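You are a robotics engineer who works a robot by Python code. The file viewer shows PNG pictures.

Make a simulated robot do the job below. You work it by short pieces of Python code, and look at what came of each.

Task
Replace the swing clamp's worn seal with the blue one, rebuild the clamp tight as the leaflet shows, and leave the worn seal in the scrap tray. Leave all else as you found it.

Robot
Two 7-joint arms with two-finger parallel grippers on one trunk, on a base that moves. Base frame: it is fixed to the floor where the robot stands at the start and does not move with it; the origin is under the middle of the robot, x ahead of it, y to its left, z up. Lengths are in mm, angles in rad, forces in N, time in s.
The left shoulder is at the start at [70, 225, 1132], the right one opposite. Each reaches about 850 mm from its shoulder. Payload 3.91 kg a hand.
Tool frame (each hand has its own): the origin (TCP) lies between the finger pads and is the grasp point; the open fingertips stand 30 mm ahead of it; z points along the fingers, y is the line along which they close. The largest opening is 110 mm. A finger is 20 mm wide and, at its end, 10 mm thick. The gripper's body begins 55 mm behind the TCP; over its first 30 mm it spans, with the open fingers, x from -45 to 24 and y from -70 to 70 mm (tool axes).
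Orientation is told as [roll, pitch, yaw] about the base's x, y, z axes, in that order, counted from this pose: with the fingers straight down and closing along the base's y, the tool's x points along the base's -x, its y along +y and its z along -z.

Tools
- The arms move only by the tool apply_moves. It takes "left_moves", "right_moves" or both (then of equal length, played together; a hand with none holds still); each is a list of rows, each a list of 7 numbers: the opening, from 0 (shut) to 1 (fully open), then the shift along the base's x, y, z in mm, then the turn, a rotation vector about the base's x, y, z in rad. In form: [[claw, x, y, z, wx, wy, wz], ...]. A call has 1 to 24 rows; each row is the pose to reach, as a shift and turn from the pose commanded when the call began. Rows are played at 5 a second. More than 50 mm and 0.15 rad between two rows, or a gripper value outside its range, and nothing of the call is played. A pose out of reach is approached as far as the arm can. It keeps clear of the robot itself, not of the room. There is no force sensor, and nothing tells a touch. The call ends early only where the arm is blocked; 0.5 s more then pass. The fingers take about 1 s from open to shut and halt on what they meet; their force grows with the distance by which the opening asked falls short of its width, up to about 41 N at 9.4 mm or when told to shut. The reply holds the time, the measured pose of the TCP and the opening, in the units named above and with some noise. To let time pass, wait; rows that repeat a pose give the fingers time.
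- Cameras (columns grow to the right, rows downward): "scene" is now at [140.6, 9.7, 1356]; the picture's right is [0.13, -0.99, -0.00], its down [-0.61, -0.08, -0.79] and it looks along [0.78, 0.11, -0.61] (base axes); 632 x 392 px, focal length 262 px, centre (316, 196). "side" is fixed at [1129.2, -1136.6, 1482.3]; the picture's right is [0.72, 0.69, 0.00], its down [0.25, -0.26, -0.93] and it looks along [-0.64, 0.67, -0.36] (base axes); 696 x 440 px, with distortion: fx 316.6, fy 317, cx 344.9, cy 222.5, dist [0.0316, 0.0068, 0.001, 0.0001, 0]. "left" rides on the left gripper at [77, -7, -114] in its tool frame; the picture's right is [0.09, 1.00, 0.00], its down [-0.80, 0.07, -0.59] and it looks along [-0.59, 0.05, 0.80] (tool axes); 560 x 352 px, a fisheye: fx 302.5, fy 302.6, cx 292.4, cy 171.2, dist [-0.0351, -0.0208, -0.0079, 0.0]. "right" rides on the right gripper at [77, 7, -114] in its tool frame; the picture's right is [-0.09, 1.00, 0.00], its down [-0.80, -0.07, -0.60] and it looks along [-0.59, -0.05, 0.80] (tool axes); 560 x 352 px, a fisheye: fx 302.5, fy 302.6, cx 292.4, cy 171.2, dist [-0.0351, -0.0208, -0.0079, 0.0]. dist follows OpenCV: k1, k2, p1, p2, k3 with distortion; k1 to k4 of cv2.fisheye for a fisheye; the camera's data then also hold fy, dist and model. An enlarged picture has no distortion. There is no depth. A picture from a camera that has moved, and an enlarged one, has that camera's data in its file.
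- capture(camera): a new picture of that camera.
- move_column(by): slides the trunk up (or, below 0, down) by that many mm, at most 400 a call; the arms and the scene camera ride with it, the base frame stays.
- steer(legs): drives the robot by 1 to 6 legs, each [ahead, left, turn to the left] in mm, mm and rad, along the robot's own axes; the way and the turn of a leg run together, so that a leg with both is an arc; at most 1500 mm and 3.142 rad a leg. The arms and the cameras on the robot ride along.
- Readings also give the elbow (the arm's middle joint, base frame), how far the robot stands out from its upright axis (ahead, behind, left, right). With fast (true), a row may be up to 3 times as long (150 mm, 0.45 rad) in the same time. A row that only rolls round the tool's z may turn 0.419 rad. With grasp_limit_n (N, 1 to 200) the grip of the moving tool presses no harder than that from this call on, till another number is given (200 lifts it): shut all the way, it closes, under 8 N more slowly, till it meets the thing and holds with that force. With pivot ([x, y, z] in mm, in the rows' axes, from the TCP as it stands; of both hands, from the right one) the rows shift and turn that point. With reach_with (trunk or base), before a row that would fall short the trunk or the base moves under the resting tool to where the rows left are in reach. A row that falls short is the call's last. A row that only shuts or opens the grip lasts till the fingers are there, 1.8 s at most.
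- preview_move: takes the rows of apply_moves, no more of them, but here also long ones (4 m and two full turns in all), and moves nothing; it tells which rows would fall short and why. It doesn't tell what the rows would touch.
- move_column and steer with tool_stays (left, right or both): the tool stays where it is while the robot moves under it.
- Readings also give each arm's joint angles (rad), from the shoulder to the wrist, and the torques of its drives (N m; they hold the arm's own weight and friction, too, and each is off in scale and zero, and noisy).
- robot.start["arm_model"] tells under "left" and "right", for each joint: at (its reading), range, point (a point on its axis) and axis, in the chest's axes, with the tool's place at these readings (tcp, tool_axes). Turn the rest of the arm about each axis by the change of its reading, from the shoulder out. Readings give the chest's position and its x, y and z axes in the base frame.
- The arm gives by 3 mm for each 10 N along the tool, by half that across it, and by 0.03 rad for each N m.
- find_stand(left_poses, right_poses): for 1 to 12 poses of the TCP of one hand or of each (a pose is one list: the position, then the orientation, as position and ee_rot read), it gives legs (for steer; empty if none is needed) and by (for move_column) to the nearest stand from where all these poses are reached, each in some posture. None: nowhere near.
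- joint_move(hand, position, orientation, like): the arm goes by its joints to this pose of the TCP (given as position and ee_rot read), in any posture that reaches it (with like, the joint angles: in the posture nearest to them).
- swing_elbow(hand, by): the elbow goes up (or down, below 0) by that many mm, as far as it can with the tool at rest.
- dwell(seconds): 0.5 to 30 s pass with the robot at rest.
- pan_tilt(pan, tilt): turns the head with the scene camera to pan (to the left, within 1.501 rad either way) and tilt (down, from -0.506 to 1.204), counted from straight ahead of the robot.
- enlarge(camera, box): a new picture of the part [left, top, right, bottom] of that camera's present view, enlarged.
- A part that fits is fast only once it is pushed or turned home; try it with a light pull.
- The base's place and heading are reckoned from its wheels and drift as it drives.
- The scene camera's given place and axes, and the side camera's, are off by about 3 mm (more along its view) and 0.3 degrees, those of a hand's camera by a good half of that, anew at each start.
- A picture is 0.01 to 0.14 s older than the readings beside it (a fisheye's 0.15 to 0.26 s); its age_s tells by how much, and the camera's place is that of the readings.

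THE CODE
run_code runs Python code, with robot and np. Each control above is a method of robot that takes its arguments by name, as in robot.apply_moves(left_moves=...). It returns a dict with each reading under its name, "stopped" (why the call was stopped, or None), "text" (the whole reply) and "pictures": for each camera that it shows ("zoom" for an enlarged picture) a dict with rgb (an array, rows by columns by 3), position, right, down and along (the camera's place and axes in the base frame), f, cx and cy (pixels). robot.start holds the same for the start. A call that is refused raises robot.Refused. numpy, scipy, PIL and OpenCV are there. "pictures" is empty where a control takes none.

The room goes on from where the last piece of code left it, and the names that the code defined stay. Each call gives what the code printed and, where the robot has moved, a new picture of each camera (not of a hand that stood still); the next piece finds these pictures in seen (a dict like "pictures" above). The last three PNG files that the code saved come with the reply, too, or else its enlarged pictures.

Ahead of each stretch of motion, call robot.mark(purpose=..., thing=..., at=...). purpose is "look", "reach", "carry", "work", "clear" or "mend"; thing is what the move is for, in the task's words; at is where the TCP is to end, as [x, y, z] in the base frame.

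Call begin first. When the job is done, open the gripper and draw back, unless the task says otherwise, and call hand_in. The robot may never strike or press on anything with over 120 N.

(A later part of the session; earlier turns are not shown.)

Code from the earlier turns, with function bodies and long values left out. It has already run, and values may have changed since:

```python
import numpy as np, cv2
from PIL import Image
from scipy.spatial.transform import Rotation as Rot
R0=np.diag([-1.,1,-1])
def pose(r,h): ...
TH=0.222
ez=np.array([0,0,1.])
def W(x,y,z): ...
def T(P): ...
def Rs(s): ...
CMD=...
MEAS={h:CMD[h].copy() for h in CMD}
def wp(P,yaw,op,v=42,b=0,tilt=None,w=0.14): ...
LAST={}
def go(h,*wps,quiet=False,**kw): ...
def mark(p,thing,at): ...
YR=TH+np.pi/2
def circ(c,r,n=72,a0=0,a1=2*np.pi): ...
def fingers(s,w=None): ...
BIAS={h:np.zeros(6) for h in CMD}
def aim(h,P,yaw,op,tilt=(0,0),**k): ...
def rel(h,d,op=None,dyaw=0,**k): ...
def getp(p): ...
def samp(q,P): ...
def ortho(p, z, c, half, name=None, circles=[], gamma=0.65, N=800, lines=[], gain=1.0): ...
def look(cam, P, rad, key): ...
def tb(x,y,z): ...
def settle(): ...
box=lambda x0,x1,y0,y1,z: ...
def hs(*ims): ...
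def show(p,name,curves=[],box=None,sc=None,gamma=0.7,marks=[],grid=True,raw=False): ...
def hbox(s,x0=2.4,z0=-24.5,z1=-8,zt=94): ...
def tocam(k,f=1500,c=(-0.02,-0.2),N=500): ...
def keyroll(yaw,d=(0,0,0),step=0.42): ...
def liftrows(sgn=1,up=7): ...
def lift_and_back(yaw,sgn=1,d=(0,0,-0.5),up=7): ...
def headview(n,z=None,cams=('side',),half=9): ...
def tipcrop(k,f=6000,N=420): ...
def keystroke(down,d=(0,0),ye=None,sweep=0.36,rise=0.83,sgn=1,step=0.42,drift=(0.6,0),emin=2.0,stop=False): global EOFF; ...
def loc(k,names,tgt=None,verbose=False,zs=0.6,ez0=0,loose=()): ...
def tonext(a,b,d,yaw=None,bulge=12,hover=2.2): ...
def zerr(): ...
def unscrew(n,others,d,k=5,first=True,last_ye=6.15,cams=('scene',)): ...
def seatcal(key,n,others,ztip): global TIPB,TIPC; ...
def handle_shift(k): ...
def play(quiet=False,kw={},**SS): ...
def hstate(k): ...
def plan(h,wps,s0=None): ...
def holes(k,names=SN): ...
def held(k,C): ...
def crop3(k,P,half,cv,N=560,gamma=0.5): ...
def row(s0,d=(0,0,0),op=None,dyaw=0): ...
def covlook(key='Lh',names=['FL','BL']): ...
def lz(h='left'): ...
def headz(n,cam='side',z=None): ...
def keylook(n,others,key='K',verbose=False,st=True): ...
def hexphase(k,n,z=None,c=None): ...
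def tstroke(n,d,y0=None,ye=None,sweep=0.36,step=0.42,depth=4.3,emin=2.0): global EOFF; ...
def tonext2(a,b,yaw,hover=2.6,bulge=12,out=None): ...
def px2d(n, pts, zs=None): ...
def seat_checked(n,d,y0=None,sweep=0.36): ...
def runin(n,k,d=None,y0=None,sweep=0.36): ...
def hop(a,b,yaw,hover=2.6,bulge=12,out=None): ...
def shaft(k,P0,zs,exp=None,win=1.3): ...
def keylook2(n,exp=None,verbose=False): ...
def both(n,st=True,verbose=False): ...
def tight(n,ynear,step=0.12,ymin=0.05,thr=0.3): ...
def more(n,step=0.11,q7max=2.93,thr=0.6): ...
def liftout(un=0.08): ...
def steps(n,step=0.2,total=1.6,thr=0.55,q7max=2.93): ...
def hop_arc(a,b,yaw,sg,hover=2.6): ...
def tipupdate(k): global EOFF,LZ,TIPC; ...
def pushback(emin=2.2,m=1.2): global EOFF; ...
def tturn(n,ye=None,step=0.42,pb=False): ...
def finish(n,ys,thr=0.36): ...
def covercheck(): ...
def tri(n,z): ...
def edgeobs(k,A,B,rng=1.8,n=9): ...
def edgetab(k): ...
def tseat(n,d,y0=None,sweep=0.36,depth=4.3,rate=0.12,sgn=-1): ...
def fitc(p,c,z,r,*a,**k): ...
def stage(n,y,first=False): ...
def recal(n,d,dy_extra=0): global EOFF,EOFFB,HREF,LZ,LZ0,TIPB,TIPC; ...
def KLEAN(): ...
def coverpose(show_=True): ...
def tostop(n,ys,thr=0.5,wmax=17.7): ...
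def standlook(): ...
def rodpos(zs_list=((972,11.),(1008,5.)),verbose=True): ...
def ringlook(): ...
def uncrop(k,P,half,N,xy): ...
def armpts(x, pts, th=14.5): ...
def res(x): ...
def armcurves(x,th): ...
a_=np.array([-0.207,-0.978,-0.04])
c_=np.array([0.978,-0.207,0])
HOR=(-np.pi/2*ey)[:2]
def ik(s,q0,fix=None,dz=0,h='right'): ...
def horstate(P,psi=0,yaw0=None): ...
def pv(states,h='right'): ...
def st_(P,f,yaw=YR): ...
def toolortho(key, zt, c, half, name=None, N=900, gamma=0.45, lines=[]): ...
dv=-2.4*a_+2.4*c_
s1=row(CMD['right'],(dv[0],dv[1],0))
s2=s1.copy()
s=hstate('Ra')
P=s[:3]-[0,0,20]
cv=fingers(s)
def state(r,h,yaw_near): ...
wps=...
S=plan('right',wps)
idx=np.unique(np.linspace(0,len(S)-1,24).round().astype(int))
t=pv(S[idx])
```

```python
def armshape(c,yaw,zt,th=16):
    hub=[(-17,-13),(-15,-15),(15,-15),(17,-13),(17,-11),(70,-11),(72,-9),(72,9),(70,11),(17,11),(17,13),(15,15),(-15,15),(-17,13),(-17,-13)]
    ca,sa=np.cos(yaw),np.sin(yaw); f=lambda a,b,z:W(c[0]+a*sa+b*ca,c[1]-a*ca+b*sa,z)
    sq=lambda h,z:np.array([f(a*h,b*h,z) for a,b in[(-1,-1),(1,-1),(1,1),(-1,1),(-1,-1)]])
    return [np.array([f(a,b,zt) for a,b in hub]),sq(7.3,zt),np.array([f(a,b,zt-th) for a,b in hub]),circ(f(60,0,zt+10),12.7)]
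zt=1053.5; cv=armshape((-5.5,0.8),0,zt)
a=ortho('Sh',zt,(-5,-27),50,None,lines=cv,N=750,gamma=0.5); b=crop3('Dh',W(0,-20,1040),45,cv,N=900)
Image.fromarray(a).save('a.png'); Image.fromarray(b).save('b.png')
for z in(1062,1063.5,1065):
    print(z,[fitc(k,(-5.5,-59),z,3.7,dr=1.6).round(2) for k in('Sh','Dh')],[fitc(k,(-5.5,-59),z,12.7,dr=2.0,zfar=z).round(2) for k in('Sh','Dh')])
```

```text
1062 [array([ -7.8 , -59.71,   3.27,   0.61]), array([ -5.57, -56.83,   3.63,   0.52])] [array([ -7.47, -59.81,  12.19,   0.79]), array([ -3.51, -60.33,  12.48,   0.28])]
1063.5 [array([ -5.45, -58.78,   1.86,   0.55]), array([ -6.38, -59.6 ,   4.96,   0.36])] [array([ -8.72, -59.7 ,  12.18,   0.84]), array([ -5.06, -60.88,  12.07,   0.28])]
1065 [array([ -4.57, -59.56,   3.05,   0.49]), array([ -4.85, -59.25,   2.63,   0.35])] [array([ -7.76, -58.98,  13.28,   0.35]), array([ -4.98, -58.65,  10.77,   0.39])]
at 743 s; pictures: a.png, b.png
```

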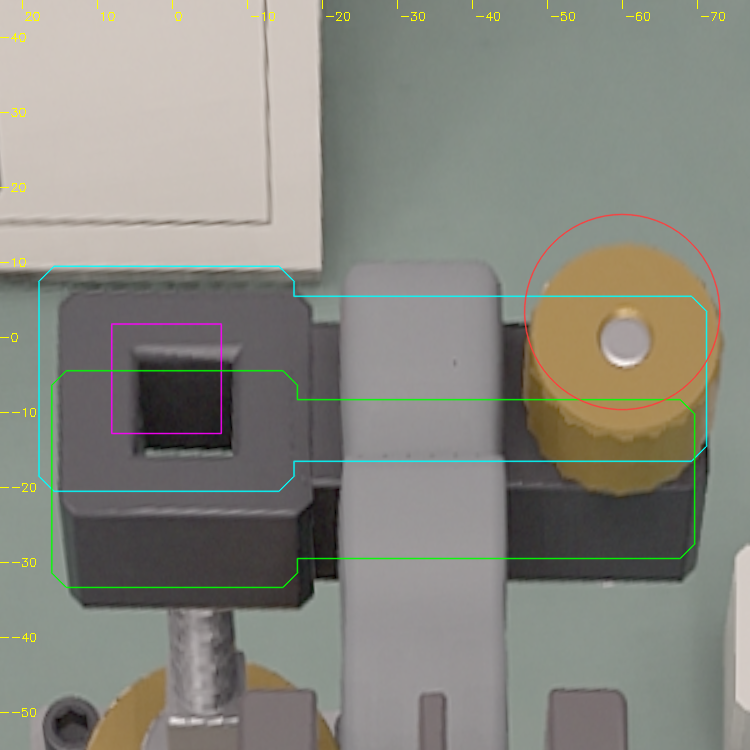

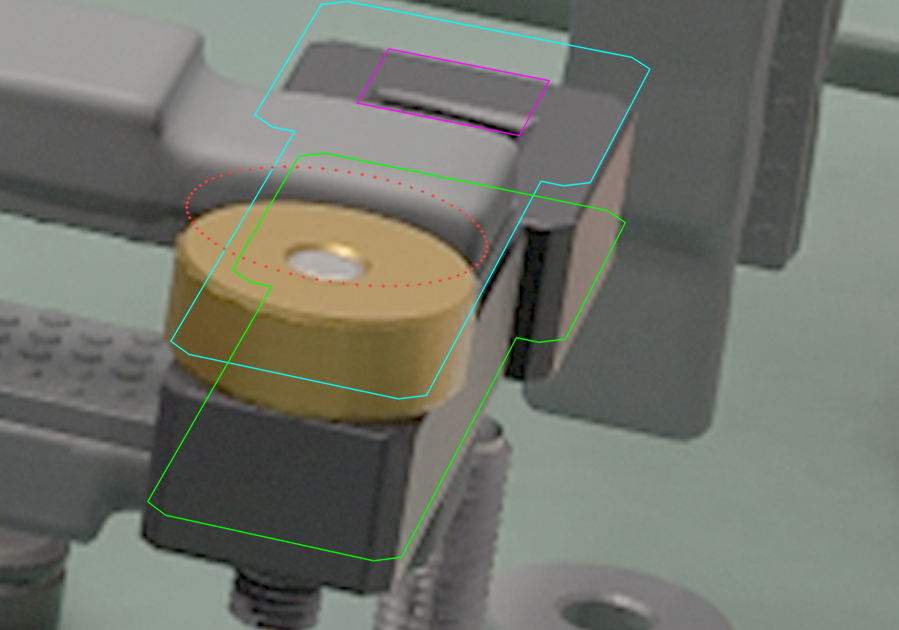

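```python
def ray(k,uv):
    q=getp(k); d=q['along']+q['right']*(uv[0]-q['cx'])/q['f']+q['down']*(uv[1]-q['cy'])/q['f']; return q['position'],d/np.linalg.norm(d)
def tri2(rays):
    A=sum(np.eye(3)-np.outer(d,d) for o,d in rays); b=sum((np.eye(3)-np.outer(d,d))@o for o,d in rays); P=np.linalg.solve(A,b)
    return T(P),[round(float(np.linalg.norm(np.cross(P-o,d))),2) for o,d in rays]
qs=getp('Sh'); o=qs['position']; d=W(-0.45,-60.45,1053.5)-o
print(tri2([(o,d/np.linalg.norm(d)),ray('Dh',uncrop('Dh',W(0,-20,1040),45,900,(329,262)))]))
def armshape(c,yaw,zt,th=16):
    hub=[(-17,-13),(-15,-15),(15,-15),(17,-13),(17,-11),(68,-11),(70,-9),(70,9),(68,11),(17,11),(17,13),(15,15),(-15,15),(-17,13),(-17,-13)]
    ca,sa=np.cos(yaw),np.sin(yaw); f=lambda a,b,z:W(c[0]+a*sa+b*ca,c[1]-a*ca+b*sa,z)
    sq=lambda h,z:np.array([f(a*h,b*h,z) for a,b in[(-1,-1),(1,-1),(1,1),(-1,1),(-1,-1)]])
    return [np.array([f(a,b,zt) for a,b in hub]),sq(7.2,zt),np.array([f(a,b,zt-th) for a,b in hub]),circ(f(58,0,zt+10),12.3)]
def armview(c,yaw,zt,new=True):
    if new: look('side',W(0,-20,zt-10),55,'Dh'); look('scene',W(0,-25,zt-5),60,'Sh')
    cv=armshape(c,yaw,zt)+[box(RC[0]-6,RC[0]+6,RC[1]-6,RC[1]+6,993),circ(W(RC[0],RC[1],1020.7),4)]
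    ortho('Sh',zt,(-10,-27),48,'a.png',lines=cv,N=960,gamma=0.5); Image.fromarray(crop3('Dh',W(0,-25,zt-14),48,cv,N=1000)).save('b.png')
RC=np.array([-0.4,-0.7]); armview((-6.0,-1.9),-0.005,1050.6,False)
```

```text
(array([  -5.74,  -59.86, 1059.92]), [0.29, 0.29])
at 743 s; pictures: a.png, b.png
```

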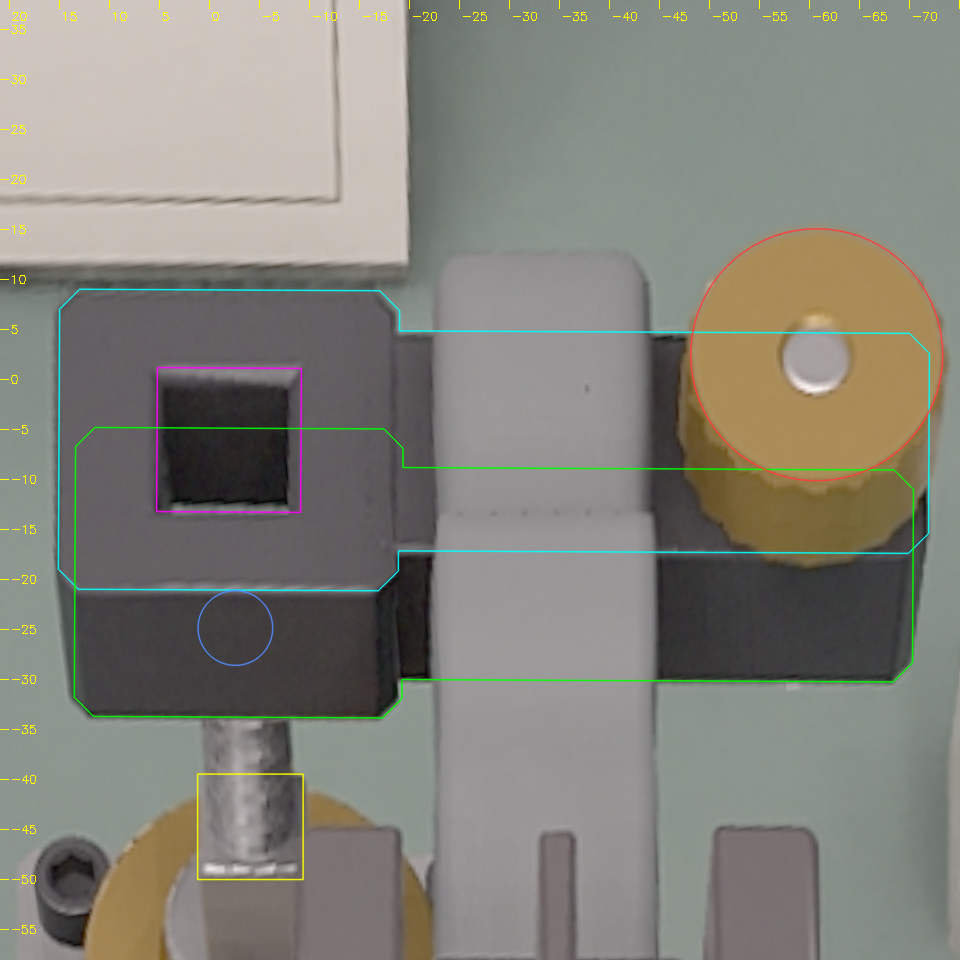

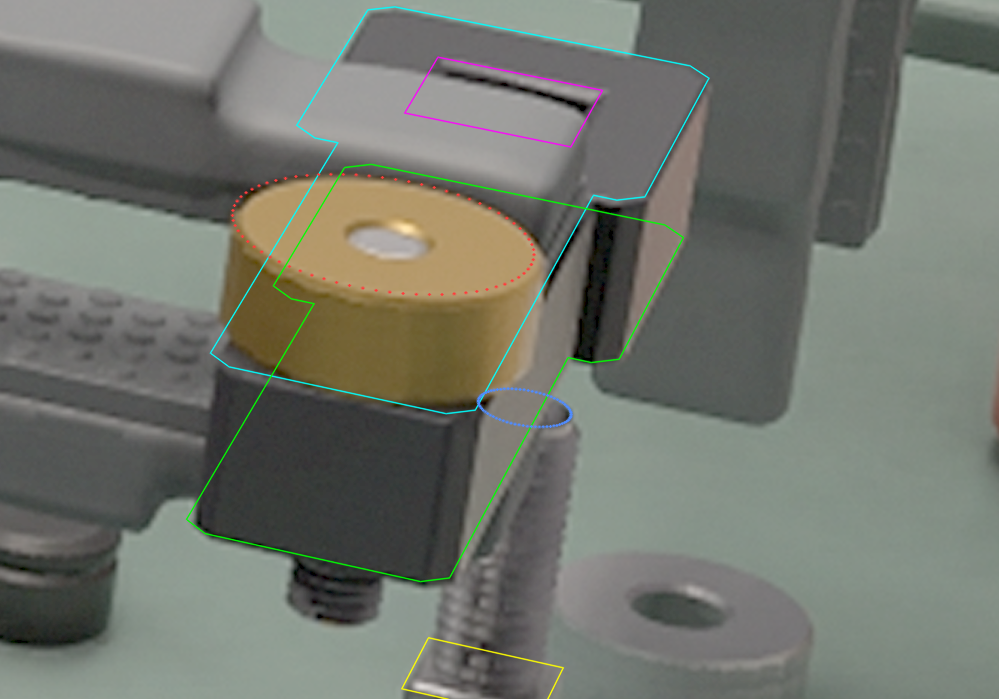

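```python
r=go('right',rel('right',(5.75,1.4,-10.5),v=6)); settle(); RC=np.array([-0.1,-0.55]); armview(RC,0,1040.1)
```

```text
right t 744.2 T [ -19.13  -30.07 1032.2 ] yawT 1.576 tilt [ 0.364 -1.525] w 15.3 | err [-3.88  2.23 -1.3 ] [0.005 0.012 0.006] q [ 0.22  0.16 -1.22  1.91  1.26 -0.33 -1.73]
at 745 s; pictures: scene, right, side, a.png, b.png
```

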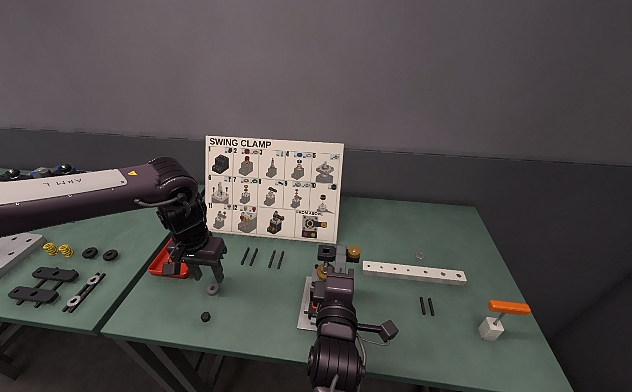

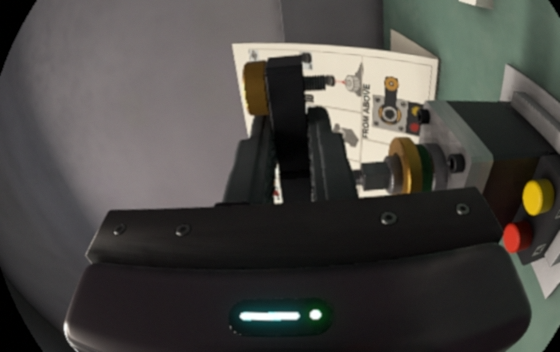

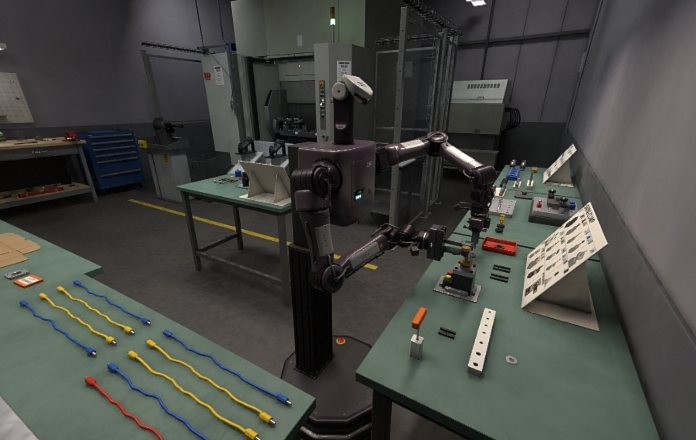

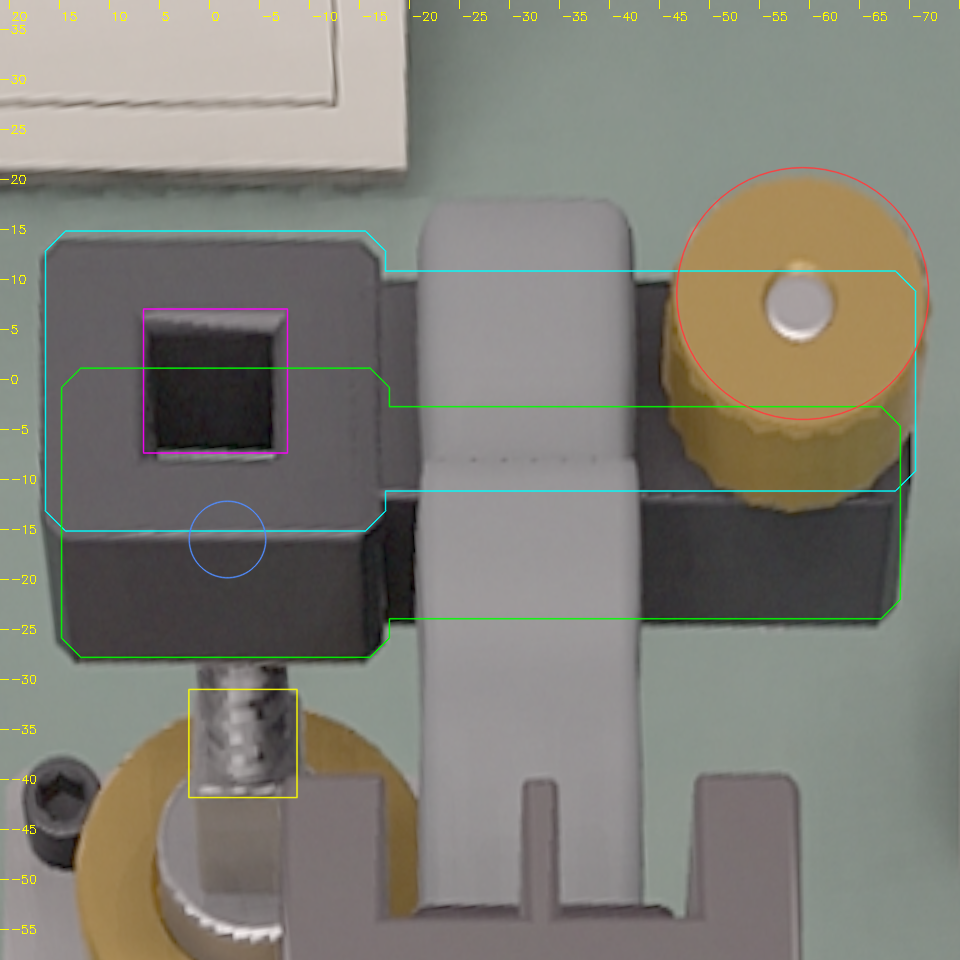

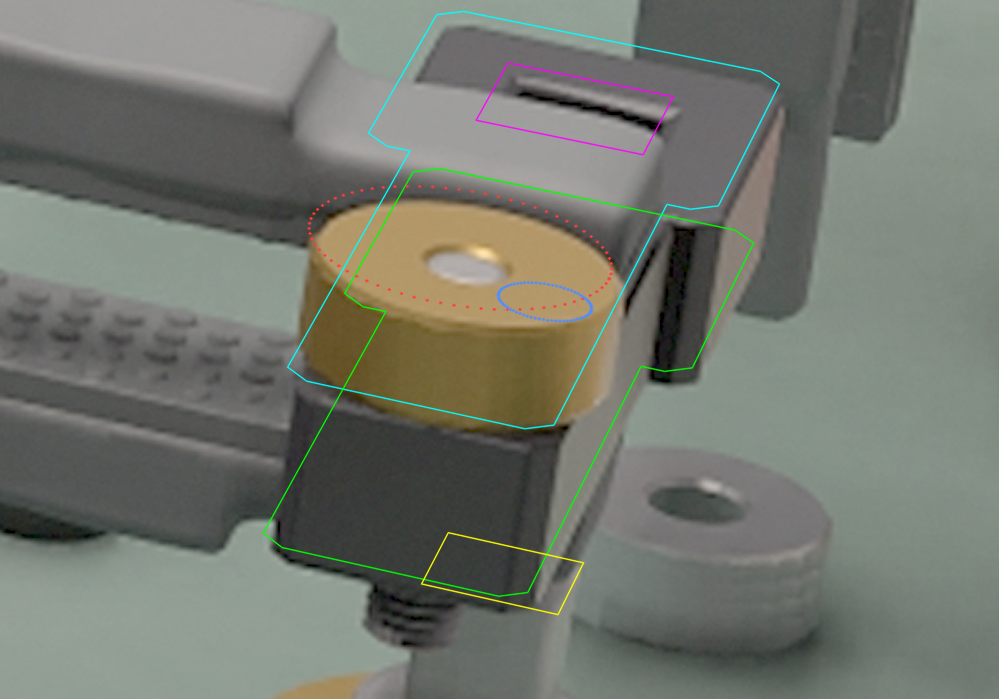

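```python
print(LAST['r']['right_joint torques'])
r=go('right',rel('right',(-0.35,-0.3,-1),v=3),rel('right',(-0.35,-0.3,-8),v=4)); print(r['right_joint torques'])
if MEAS['right'][2]-CMD['right'][2]<2.0:
    r=go('right',rel('right',(0,0,-17),v=7)); print(r['right_joint torques'])
settle(); armview(RC,0,1013.7)
```

```text
[8.62, -5.05, 1.8, 8.36, -0.3, 1.04, 0.0]
right t 745.6 T [ -18.73  -30.99 1026.2 ] yawT 1.576 tilt [ 0.364 -1.524] w 15.3 | err [-3.13  1.61  0.7 ] [0.005 0.012 0.007] q [ 0.16  0.15 -1.17  1.91  1.2  -0.29 -1.74]
[7.83, -4.98, 1.46, 8.81, -0.41, 1.08, 0.02]
right t 746.5 T [ -19.18  -30.27 1011.1 ] yawT 1.574 tilt [ 0.364 -1.524] w 15.3 | err [-3.58  2.33  2.6 ] [0.003 0.012 0.007] q [ 0.15  0.15 -1.17  1.87  1.19 -0.26 -1.7 ]
[7.57, -5.6, 1.42, 8.59, -0.22, 1.03, -0.05]
at 747 s; pictures: scene, right, side, a.png, b.png
```

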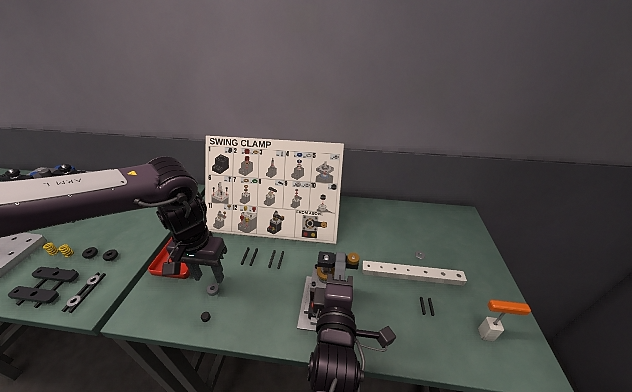

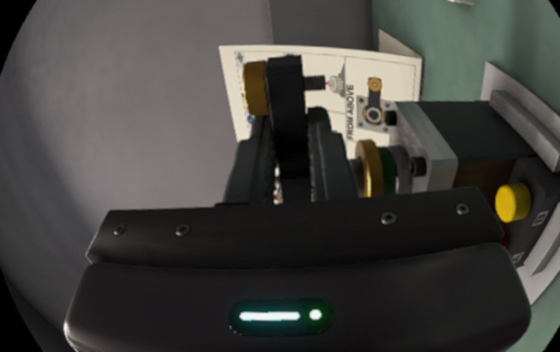

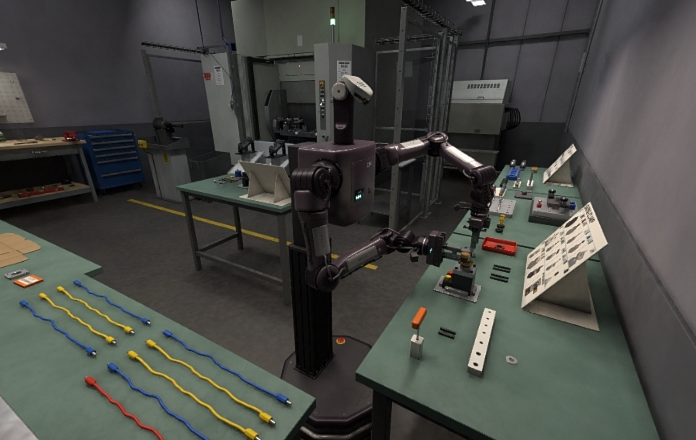

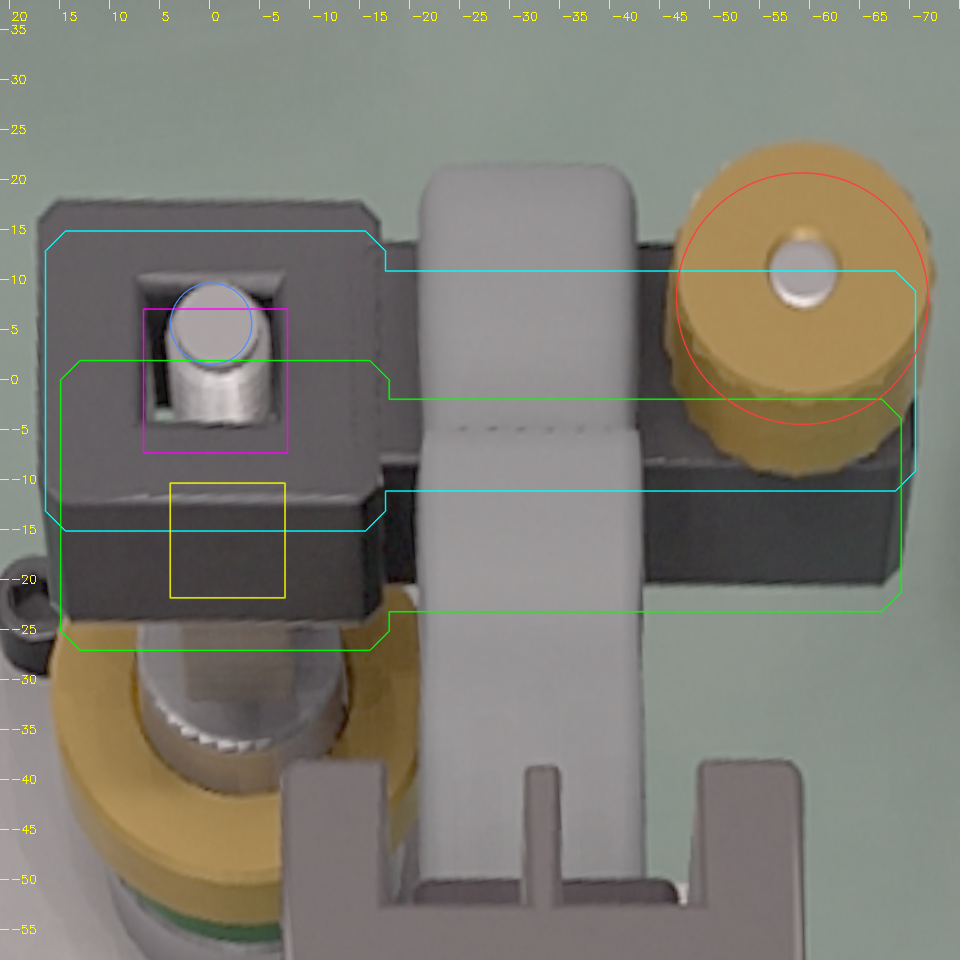

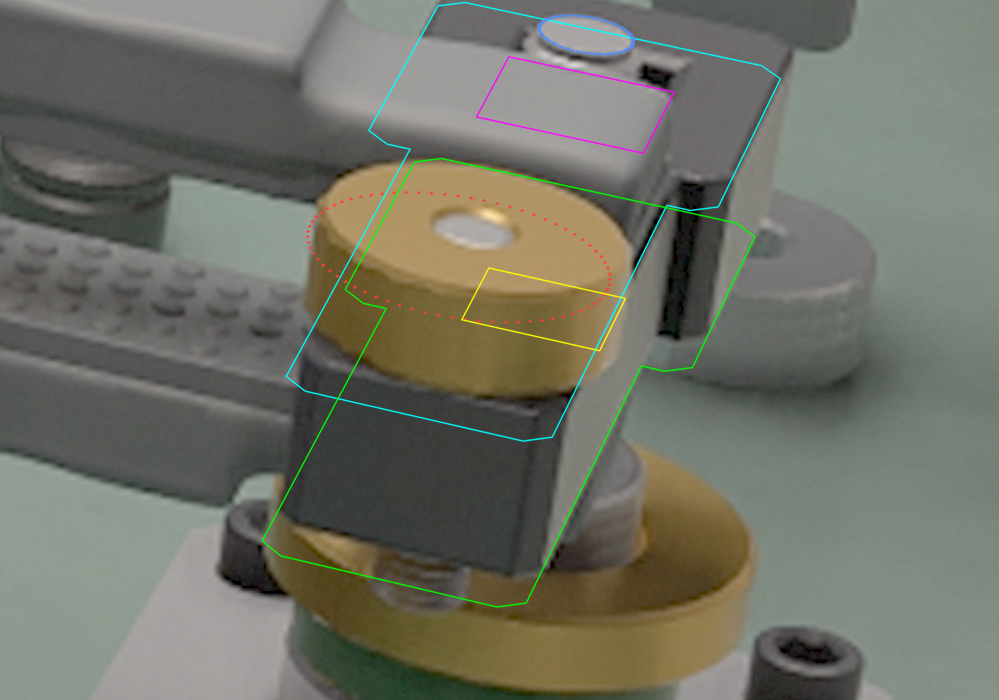

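```python
r=go('right',rel('right',(-0.7,-0.35,-3),v=3),rel('right',(-0.7,-0.35,-12),v=3)); print(r['right_joint torques'])
settle(); print(LAST['r']['right_joint torques']); armview(RC,0,1004.7)
```

```text
right t 748.4 T [-19.33 -30.03 999.1 ] yawT 1.574 tilt [ 0.364 -1.525] w 15.3 | err [-3.03  2.92  2.6 ] [0.003 0.012 0.006] q [ 0.14  0.16 -1.17  1.84  1.19 -0.24 -1.66]
[7.53, -5.83, 1.13, 8.19, -0.37, 1.01, -0.03]
[7.64, -5.86, 1.11, 8.41, -0.5, 0.94, -0.03]
at 749 s; pictures: scene, right, side, a.png, b.png
```

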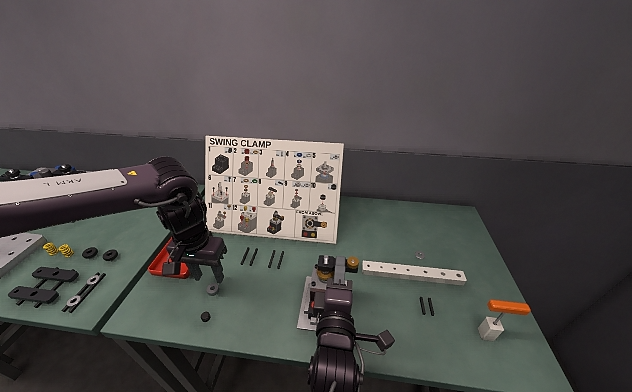

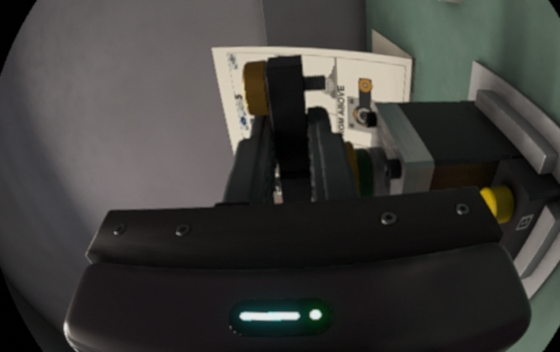

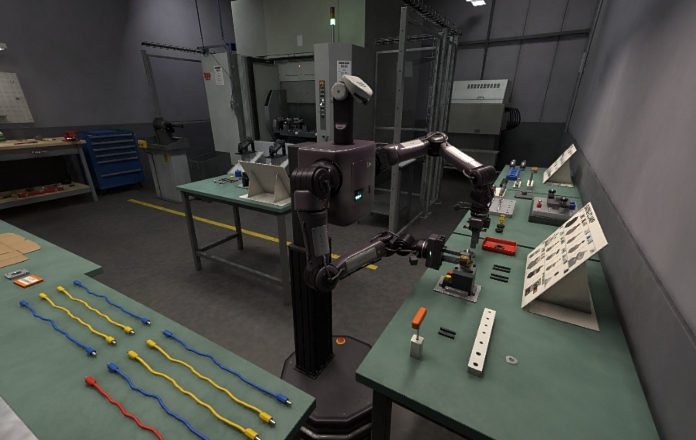

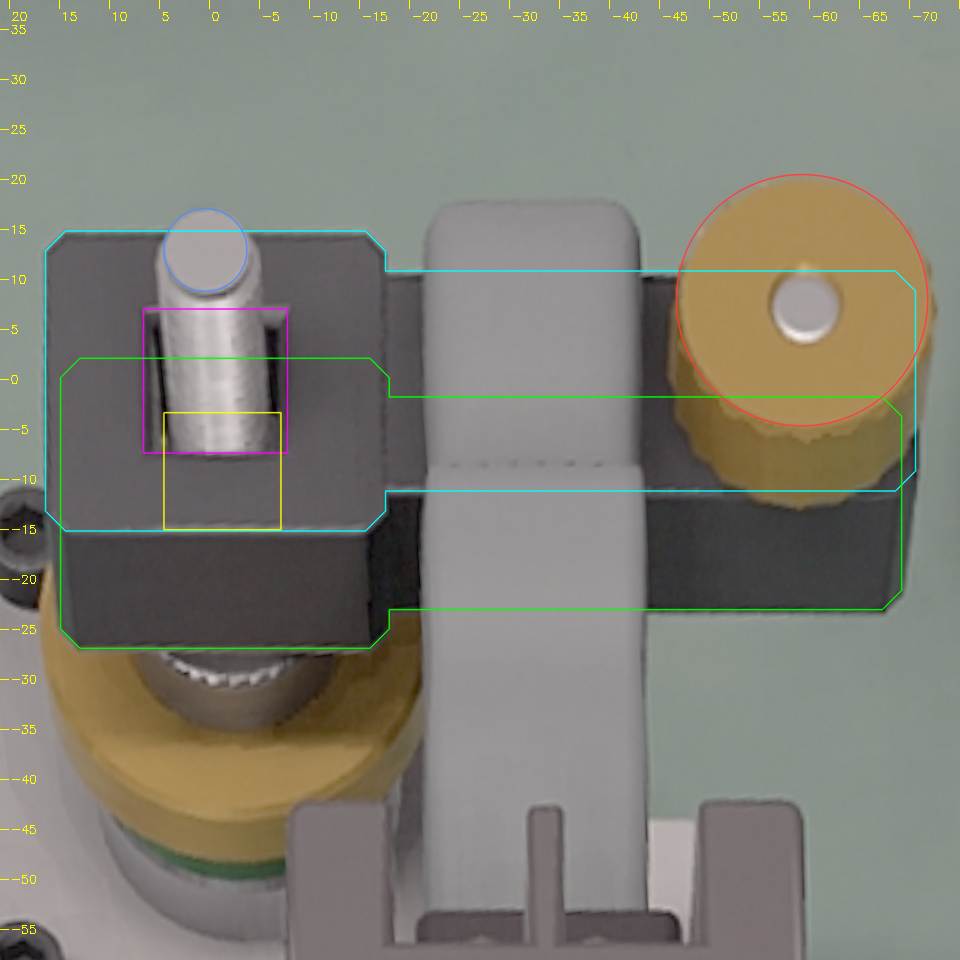

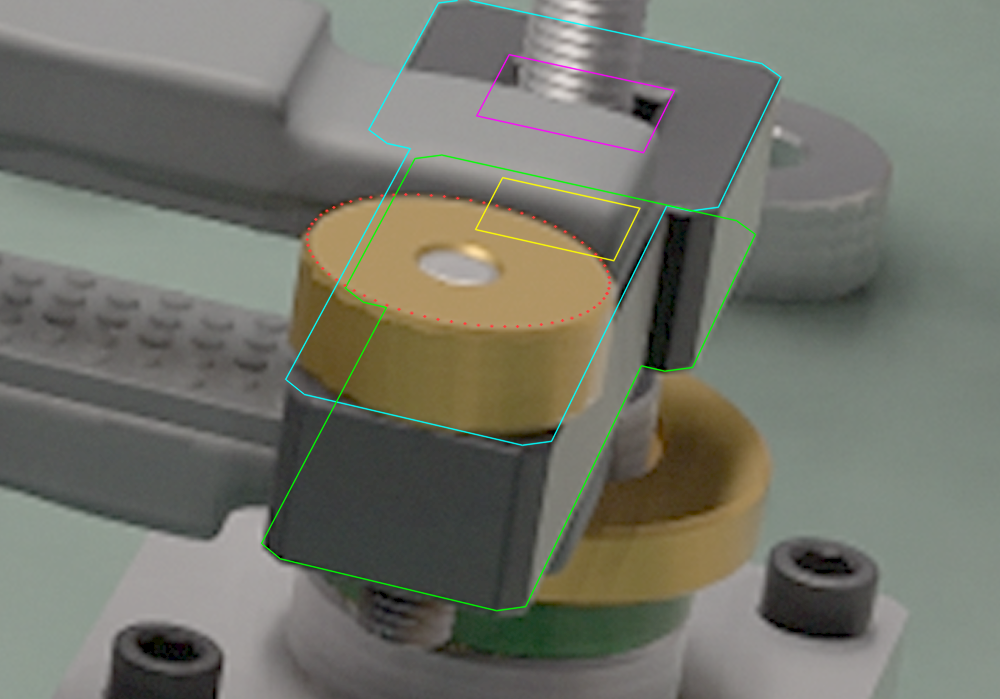

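```python
r=go('right',rel('right',(0,0,-10.2),v=2.6)); print(r['right_joint torques'])
settle(); print(LAST['r']['right_joint torques']); armview(RC,0,995)
```

```text
right t 750.0 T [-18.77 -30.26 989.6 ] yawT 1.573 tilt [ 0.367 -1.526] w 15.3 | err [-2.47  2.69  3.3 ] [0.002 0.015 0.004] q [ 0.13  0.16 -1.17  1.82  1.18 -0.22 -1.63]
[5.95, -4.79, 1.42, 6.79, -0.14, 0.52, -0.07]
[5.74, -4.01, 1.07, 6.6, -0.1, 0.3, -0.09]
at 751 s; pictures: scene, right, side, a.png, b.png
```

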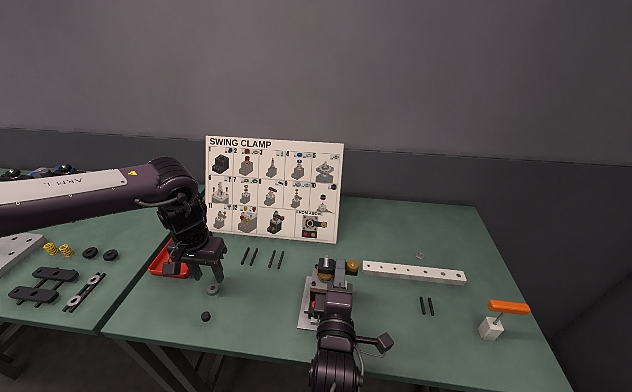

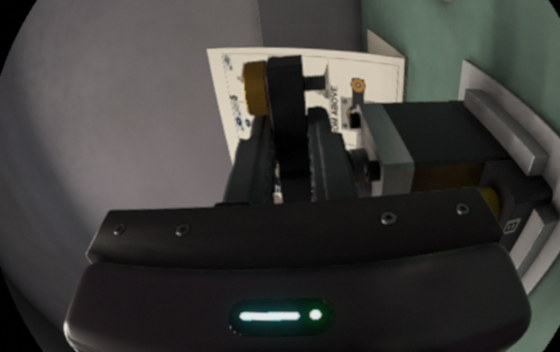

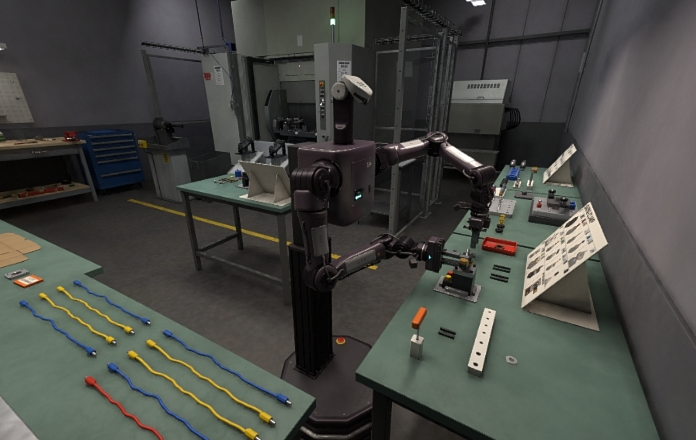

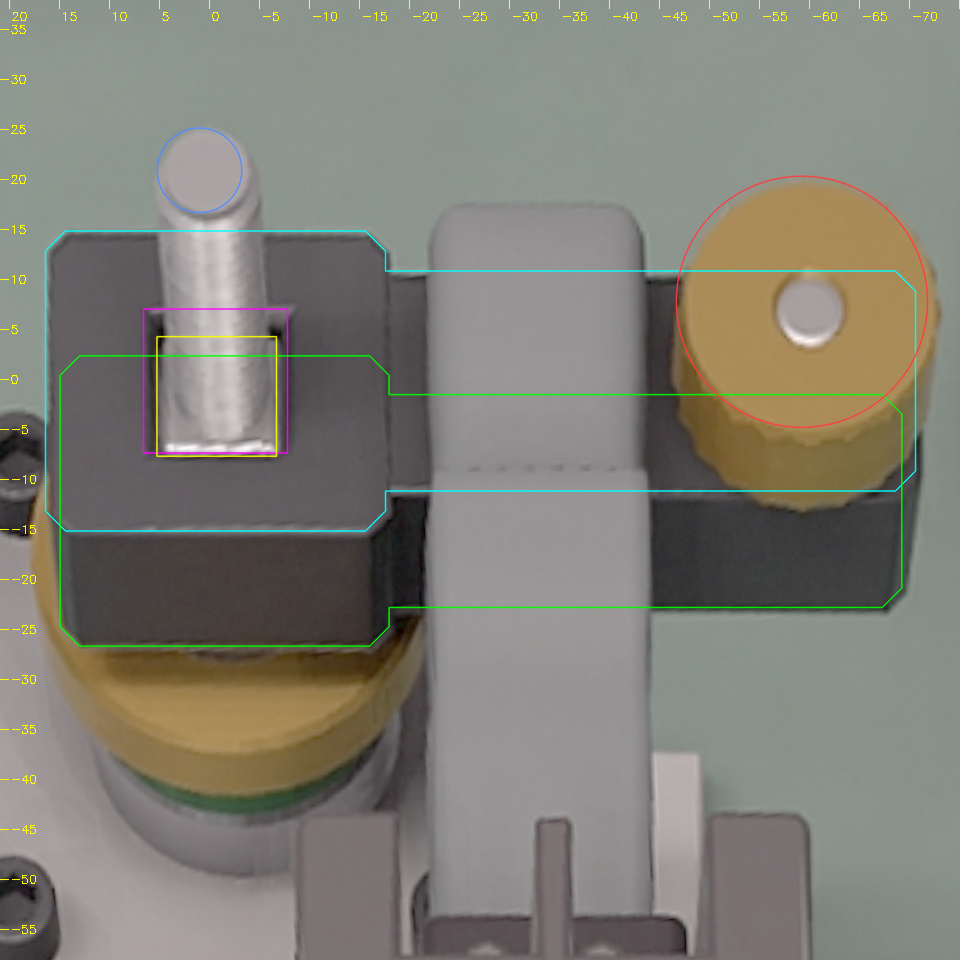

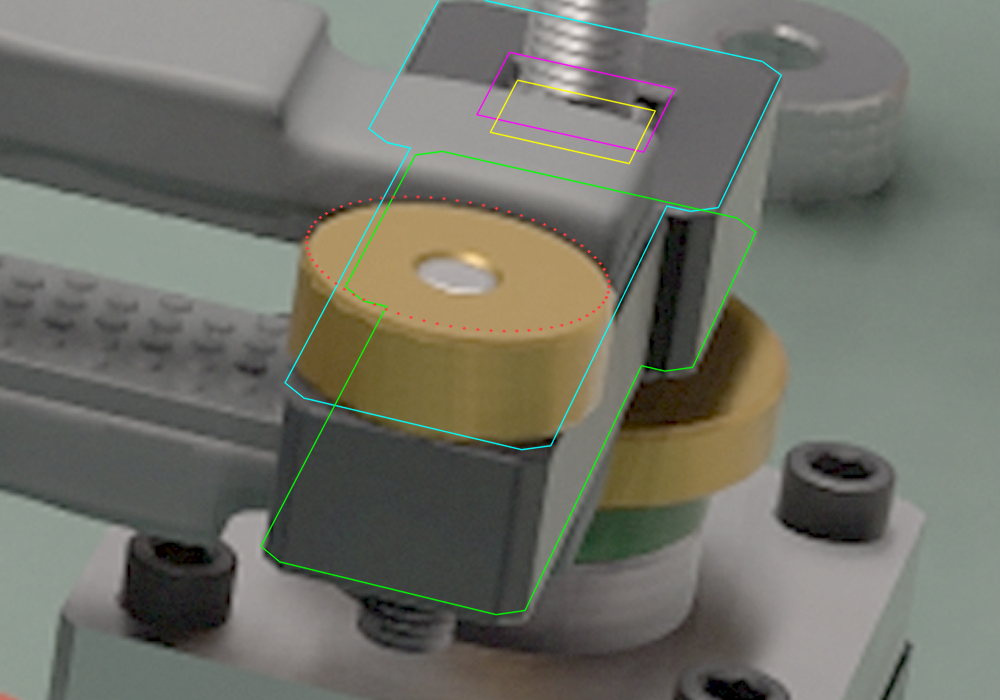

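```python
mark('clear','clamp arm',CMD['right'][:3]+tb(-45,-10,40))
r=play(right=row(CMD['right'],(0,-0.8,0.3),op=24)[None]); 
r=go('right',rel('right',(-12,-0.3,0),v=8),rel('right',(-36,-1,1),v=14))
WP=np.array([172.5,-263.5])
mark('mend','washer',W(WP[0],WP[1],889))
BIAS['right'][:3]=tb(-1.5,1.5,0.5); BIAS['right'][3:6]=[-0.004,0.003,0.004]
wps=[wp(W(-55,-60,1060),YR,None,tilt=HOR,v=30,b=30),wp(W(60,-200,1082),YR,None,tilt=HOR,v=38,b=20),wp(W(108,-250,1075),YR,40,tilt=HOR*0.55,v=34,b=15,w=0.12),aim('right',W(WP[0]-8,WP[1],1000),YR,40,v=34,b=25,w=0.12),aim('right',W(WP[0],WP[1],915),YR,40,v=26)]
S=plan('right',wps); idx=np.unique(np.linspace(0,len(S)-1,24).round().astype(int)); t=pv(S[idx]); print(len(S),t)
if 'every row' in t:
    r=play(right=S); settle()
    look('right',W(*WP,861),40,'Rw'); s=hstate('Rw'); c=fitc('Rw',WP,861,6.17,dr=3.5); print('hand',T(s[:3]),s[3]-YR,s[4:6],'washer',c,'dz',(s[2]+114-861)*(6.172/c[2]-1))
    Image.fromarray(show('Rw',None,fingers(s)+[circ(W(c[0],c[1],861),14)],sc=1.2,grid=False,gamma=0.5)).save('c.png')
armview(RC,0,995)
```

```text
right t 751.5 T [-19.41 -30.83 987.5 ] yawT 1.572 tilt [ 0.358 -1.526] w 24.0 | err [-3.11  2.92  0.9 ] [0.001 0.006 0.005] q [ 0.13  0.16 -1.17  1.81  1.18 -0.22 -1.63]
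right t 753.0 T [-56.04 -32.16 989.6 ] yawT 1.572 tilt [ 0.358 -1.526] w 24.0 | err [-3.74  2.59  2.  ] [0.001 0.006 0.005] q [ 0.05  0.17 -1.21  1.89  1.23 -0.16 -1.7 ]
24 every row is in reach
right t 758.9 T [ 171.32 -263.06  914.  ] yawT 1.573 tilt [ 0.001 -0.002] w 39.5 | err [-2.68  1.94 -0.5 ] [-0.002  0.004  0.002] q [ 0.92  0.01  0.06  0.77 -0.36 -1.7  -1.27]
hand [ 172.4  -264.21  914.48] -0.0018348435668391616 [ 0.    -0.002] washer [ 173.769 -261.992    6.166    0.883] dz 0.17453839428607087
at 759 s; pictures: scene, right, side, c.png, a.png, b.png
```

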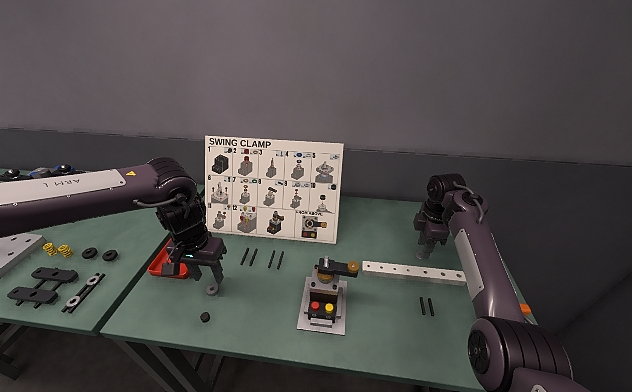

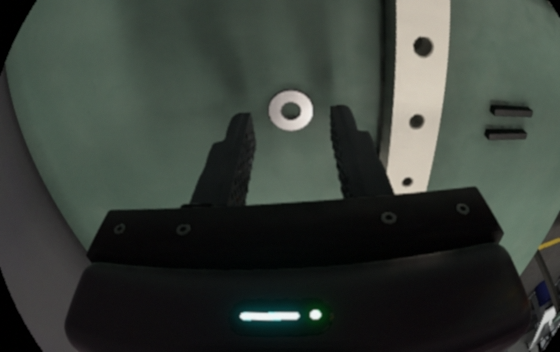

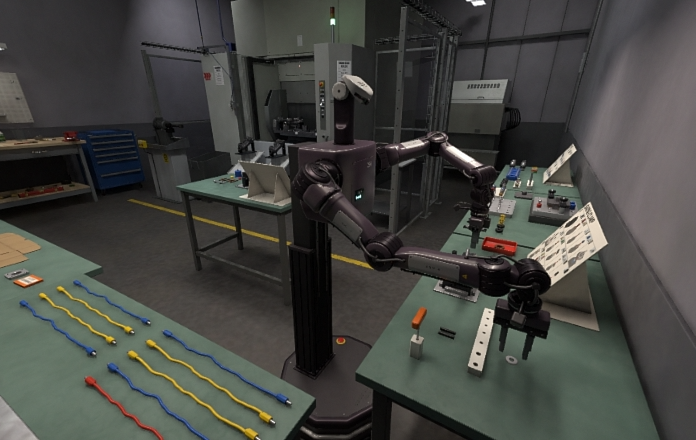

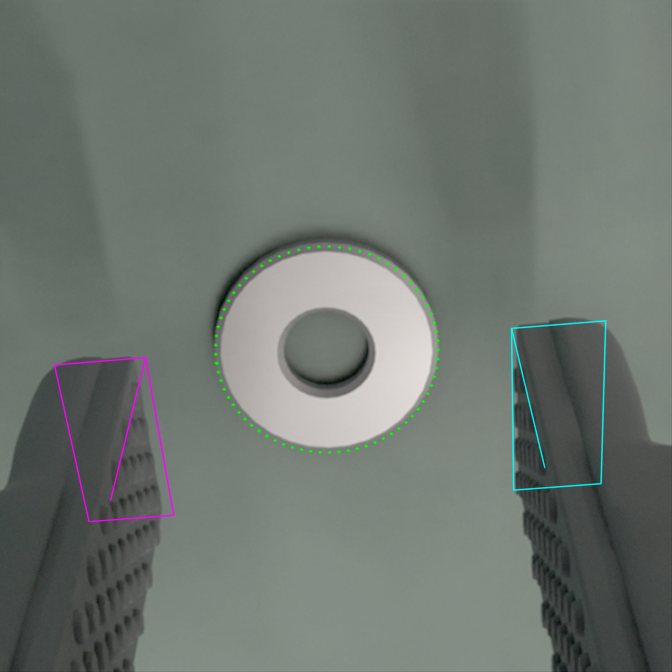

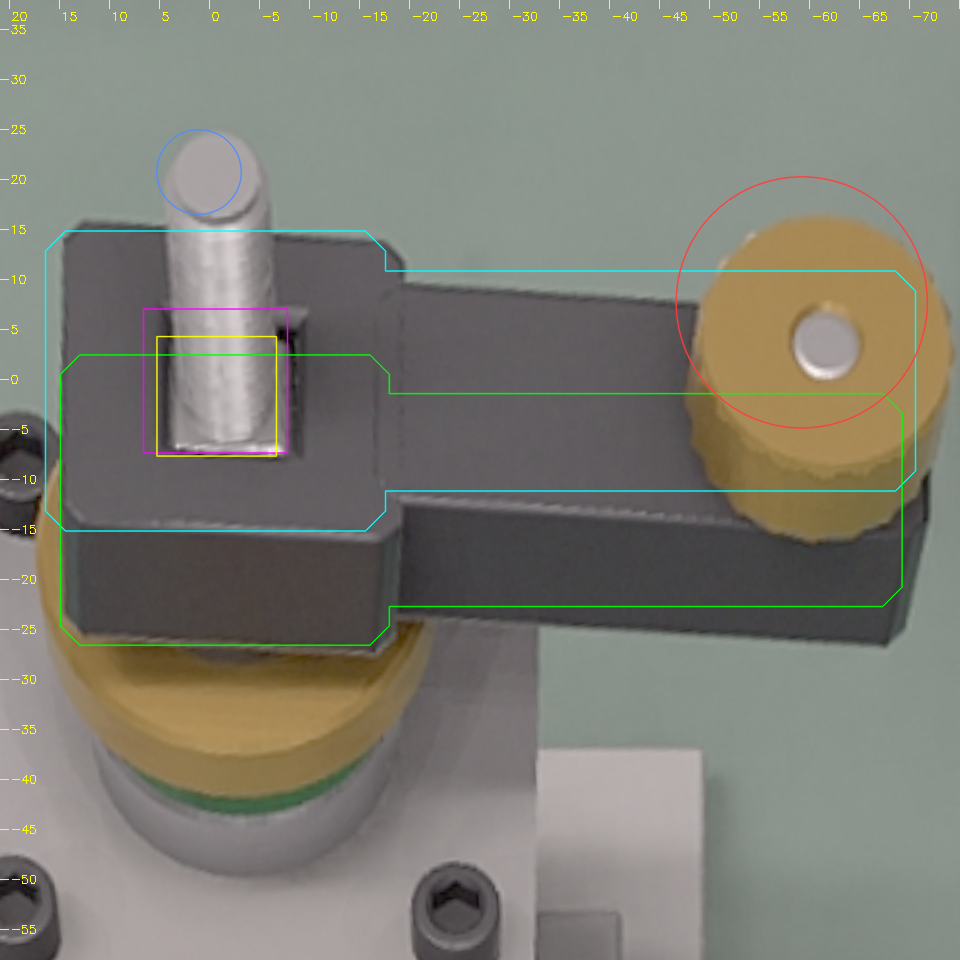

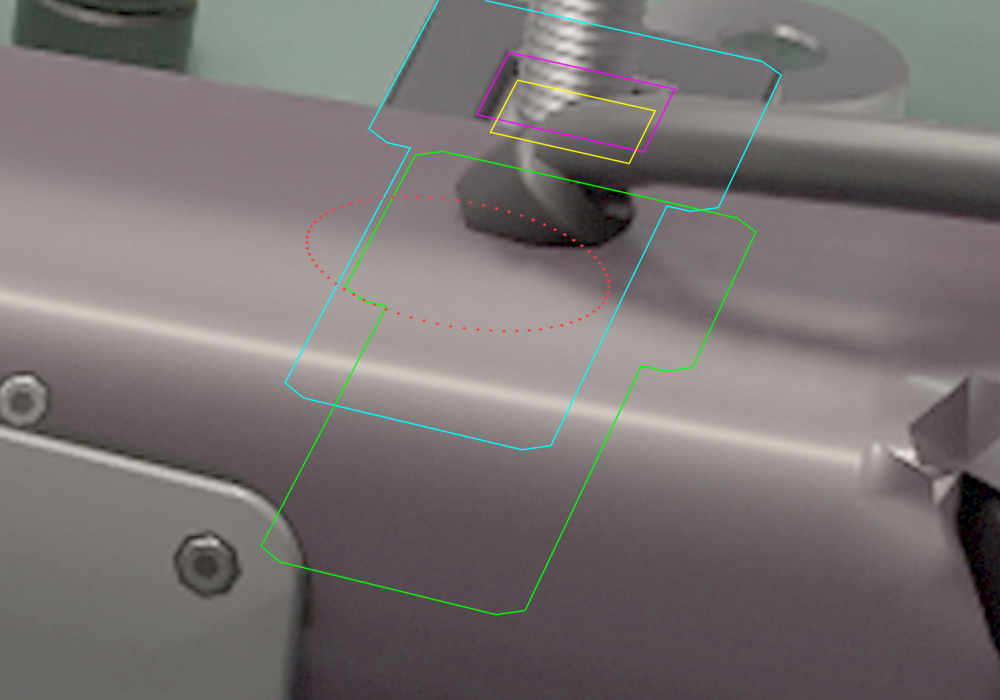

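```python
print('elbow',T(LAST['r']['right_elbow']))
c0=fitc('Rw',c[:2],861,13.6,dr=0.6); print(c0)
r=go('right',rel('right',(1.4,2.2,-12),v=12,b=5),rel('right',(1.4,2.2,-24.5),v=8)); settle()
def washlook():
    look('right',W(*WP,861),36,'Rw'); s=hstate('Rw'); c=fitc('Rw',WP,861,6.17,dr=3.0); c1=fitc('Rw',c[:2],861,13.6,dr=0.7); H=s[2]+114-861
    print('hand',T(s[:3]),'washer',c,c1,'offset',(c[:2]-T(s[:3])[:2]).round(2),'true z %.1f %.1f'%(s[2]+H*(6.172/c[2]-1),s[2]+H*(13.6/c1[2]-1)),LAST['r']['right_joint torques'])
    look('side',W(*WP,865),36,'Dw'); cv=fingers(s)
    Image.fromarray(hs(crop3('Rw',W(*WP,861),36,cv,N=700),crop3('Dw',W(*WP,865),36,[],N=700))).save('a.png'); return c,s
c,s=washlook()
```

```text
elbow [-190.07 -272.44 1084.7 ]
[ 173.759 -261.97    13.304    1.   ]
right t 760.4 T [ 174.07 -260.    889.4 ] yawT 1.573 tilt [ 0.001 -0.002] w 39.6 | err [-1.33  2.8  -0.6 ] [-0.002  0.004  0.002] q [ 0.93  0.02  0.04  0.7  -0.34 -1.62 -1.26]
hand [ 174.34 -260.72  890.01] washer [ 174.315 -261.554    6.19     0.883] [ 174.29  -261.521   13.352    1.   ] offset [-0.03 -0.83] true z 889.6 892.7 [18.78, 0.37, 0.09, 7.64, 0.03, 0.11, 0.01]
at 761 s; pictures: scene, right, side, a.png
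```

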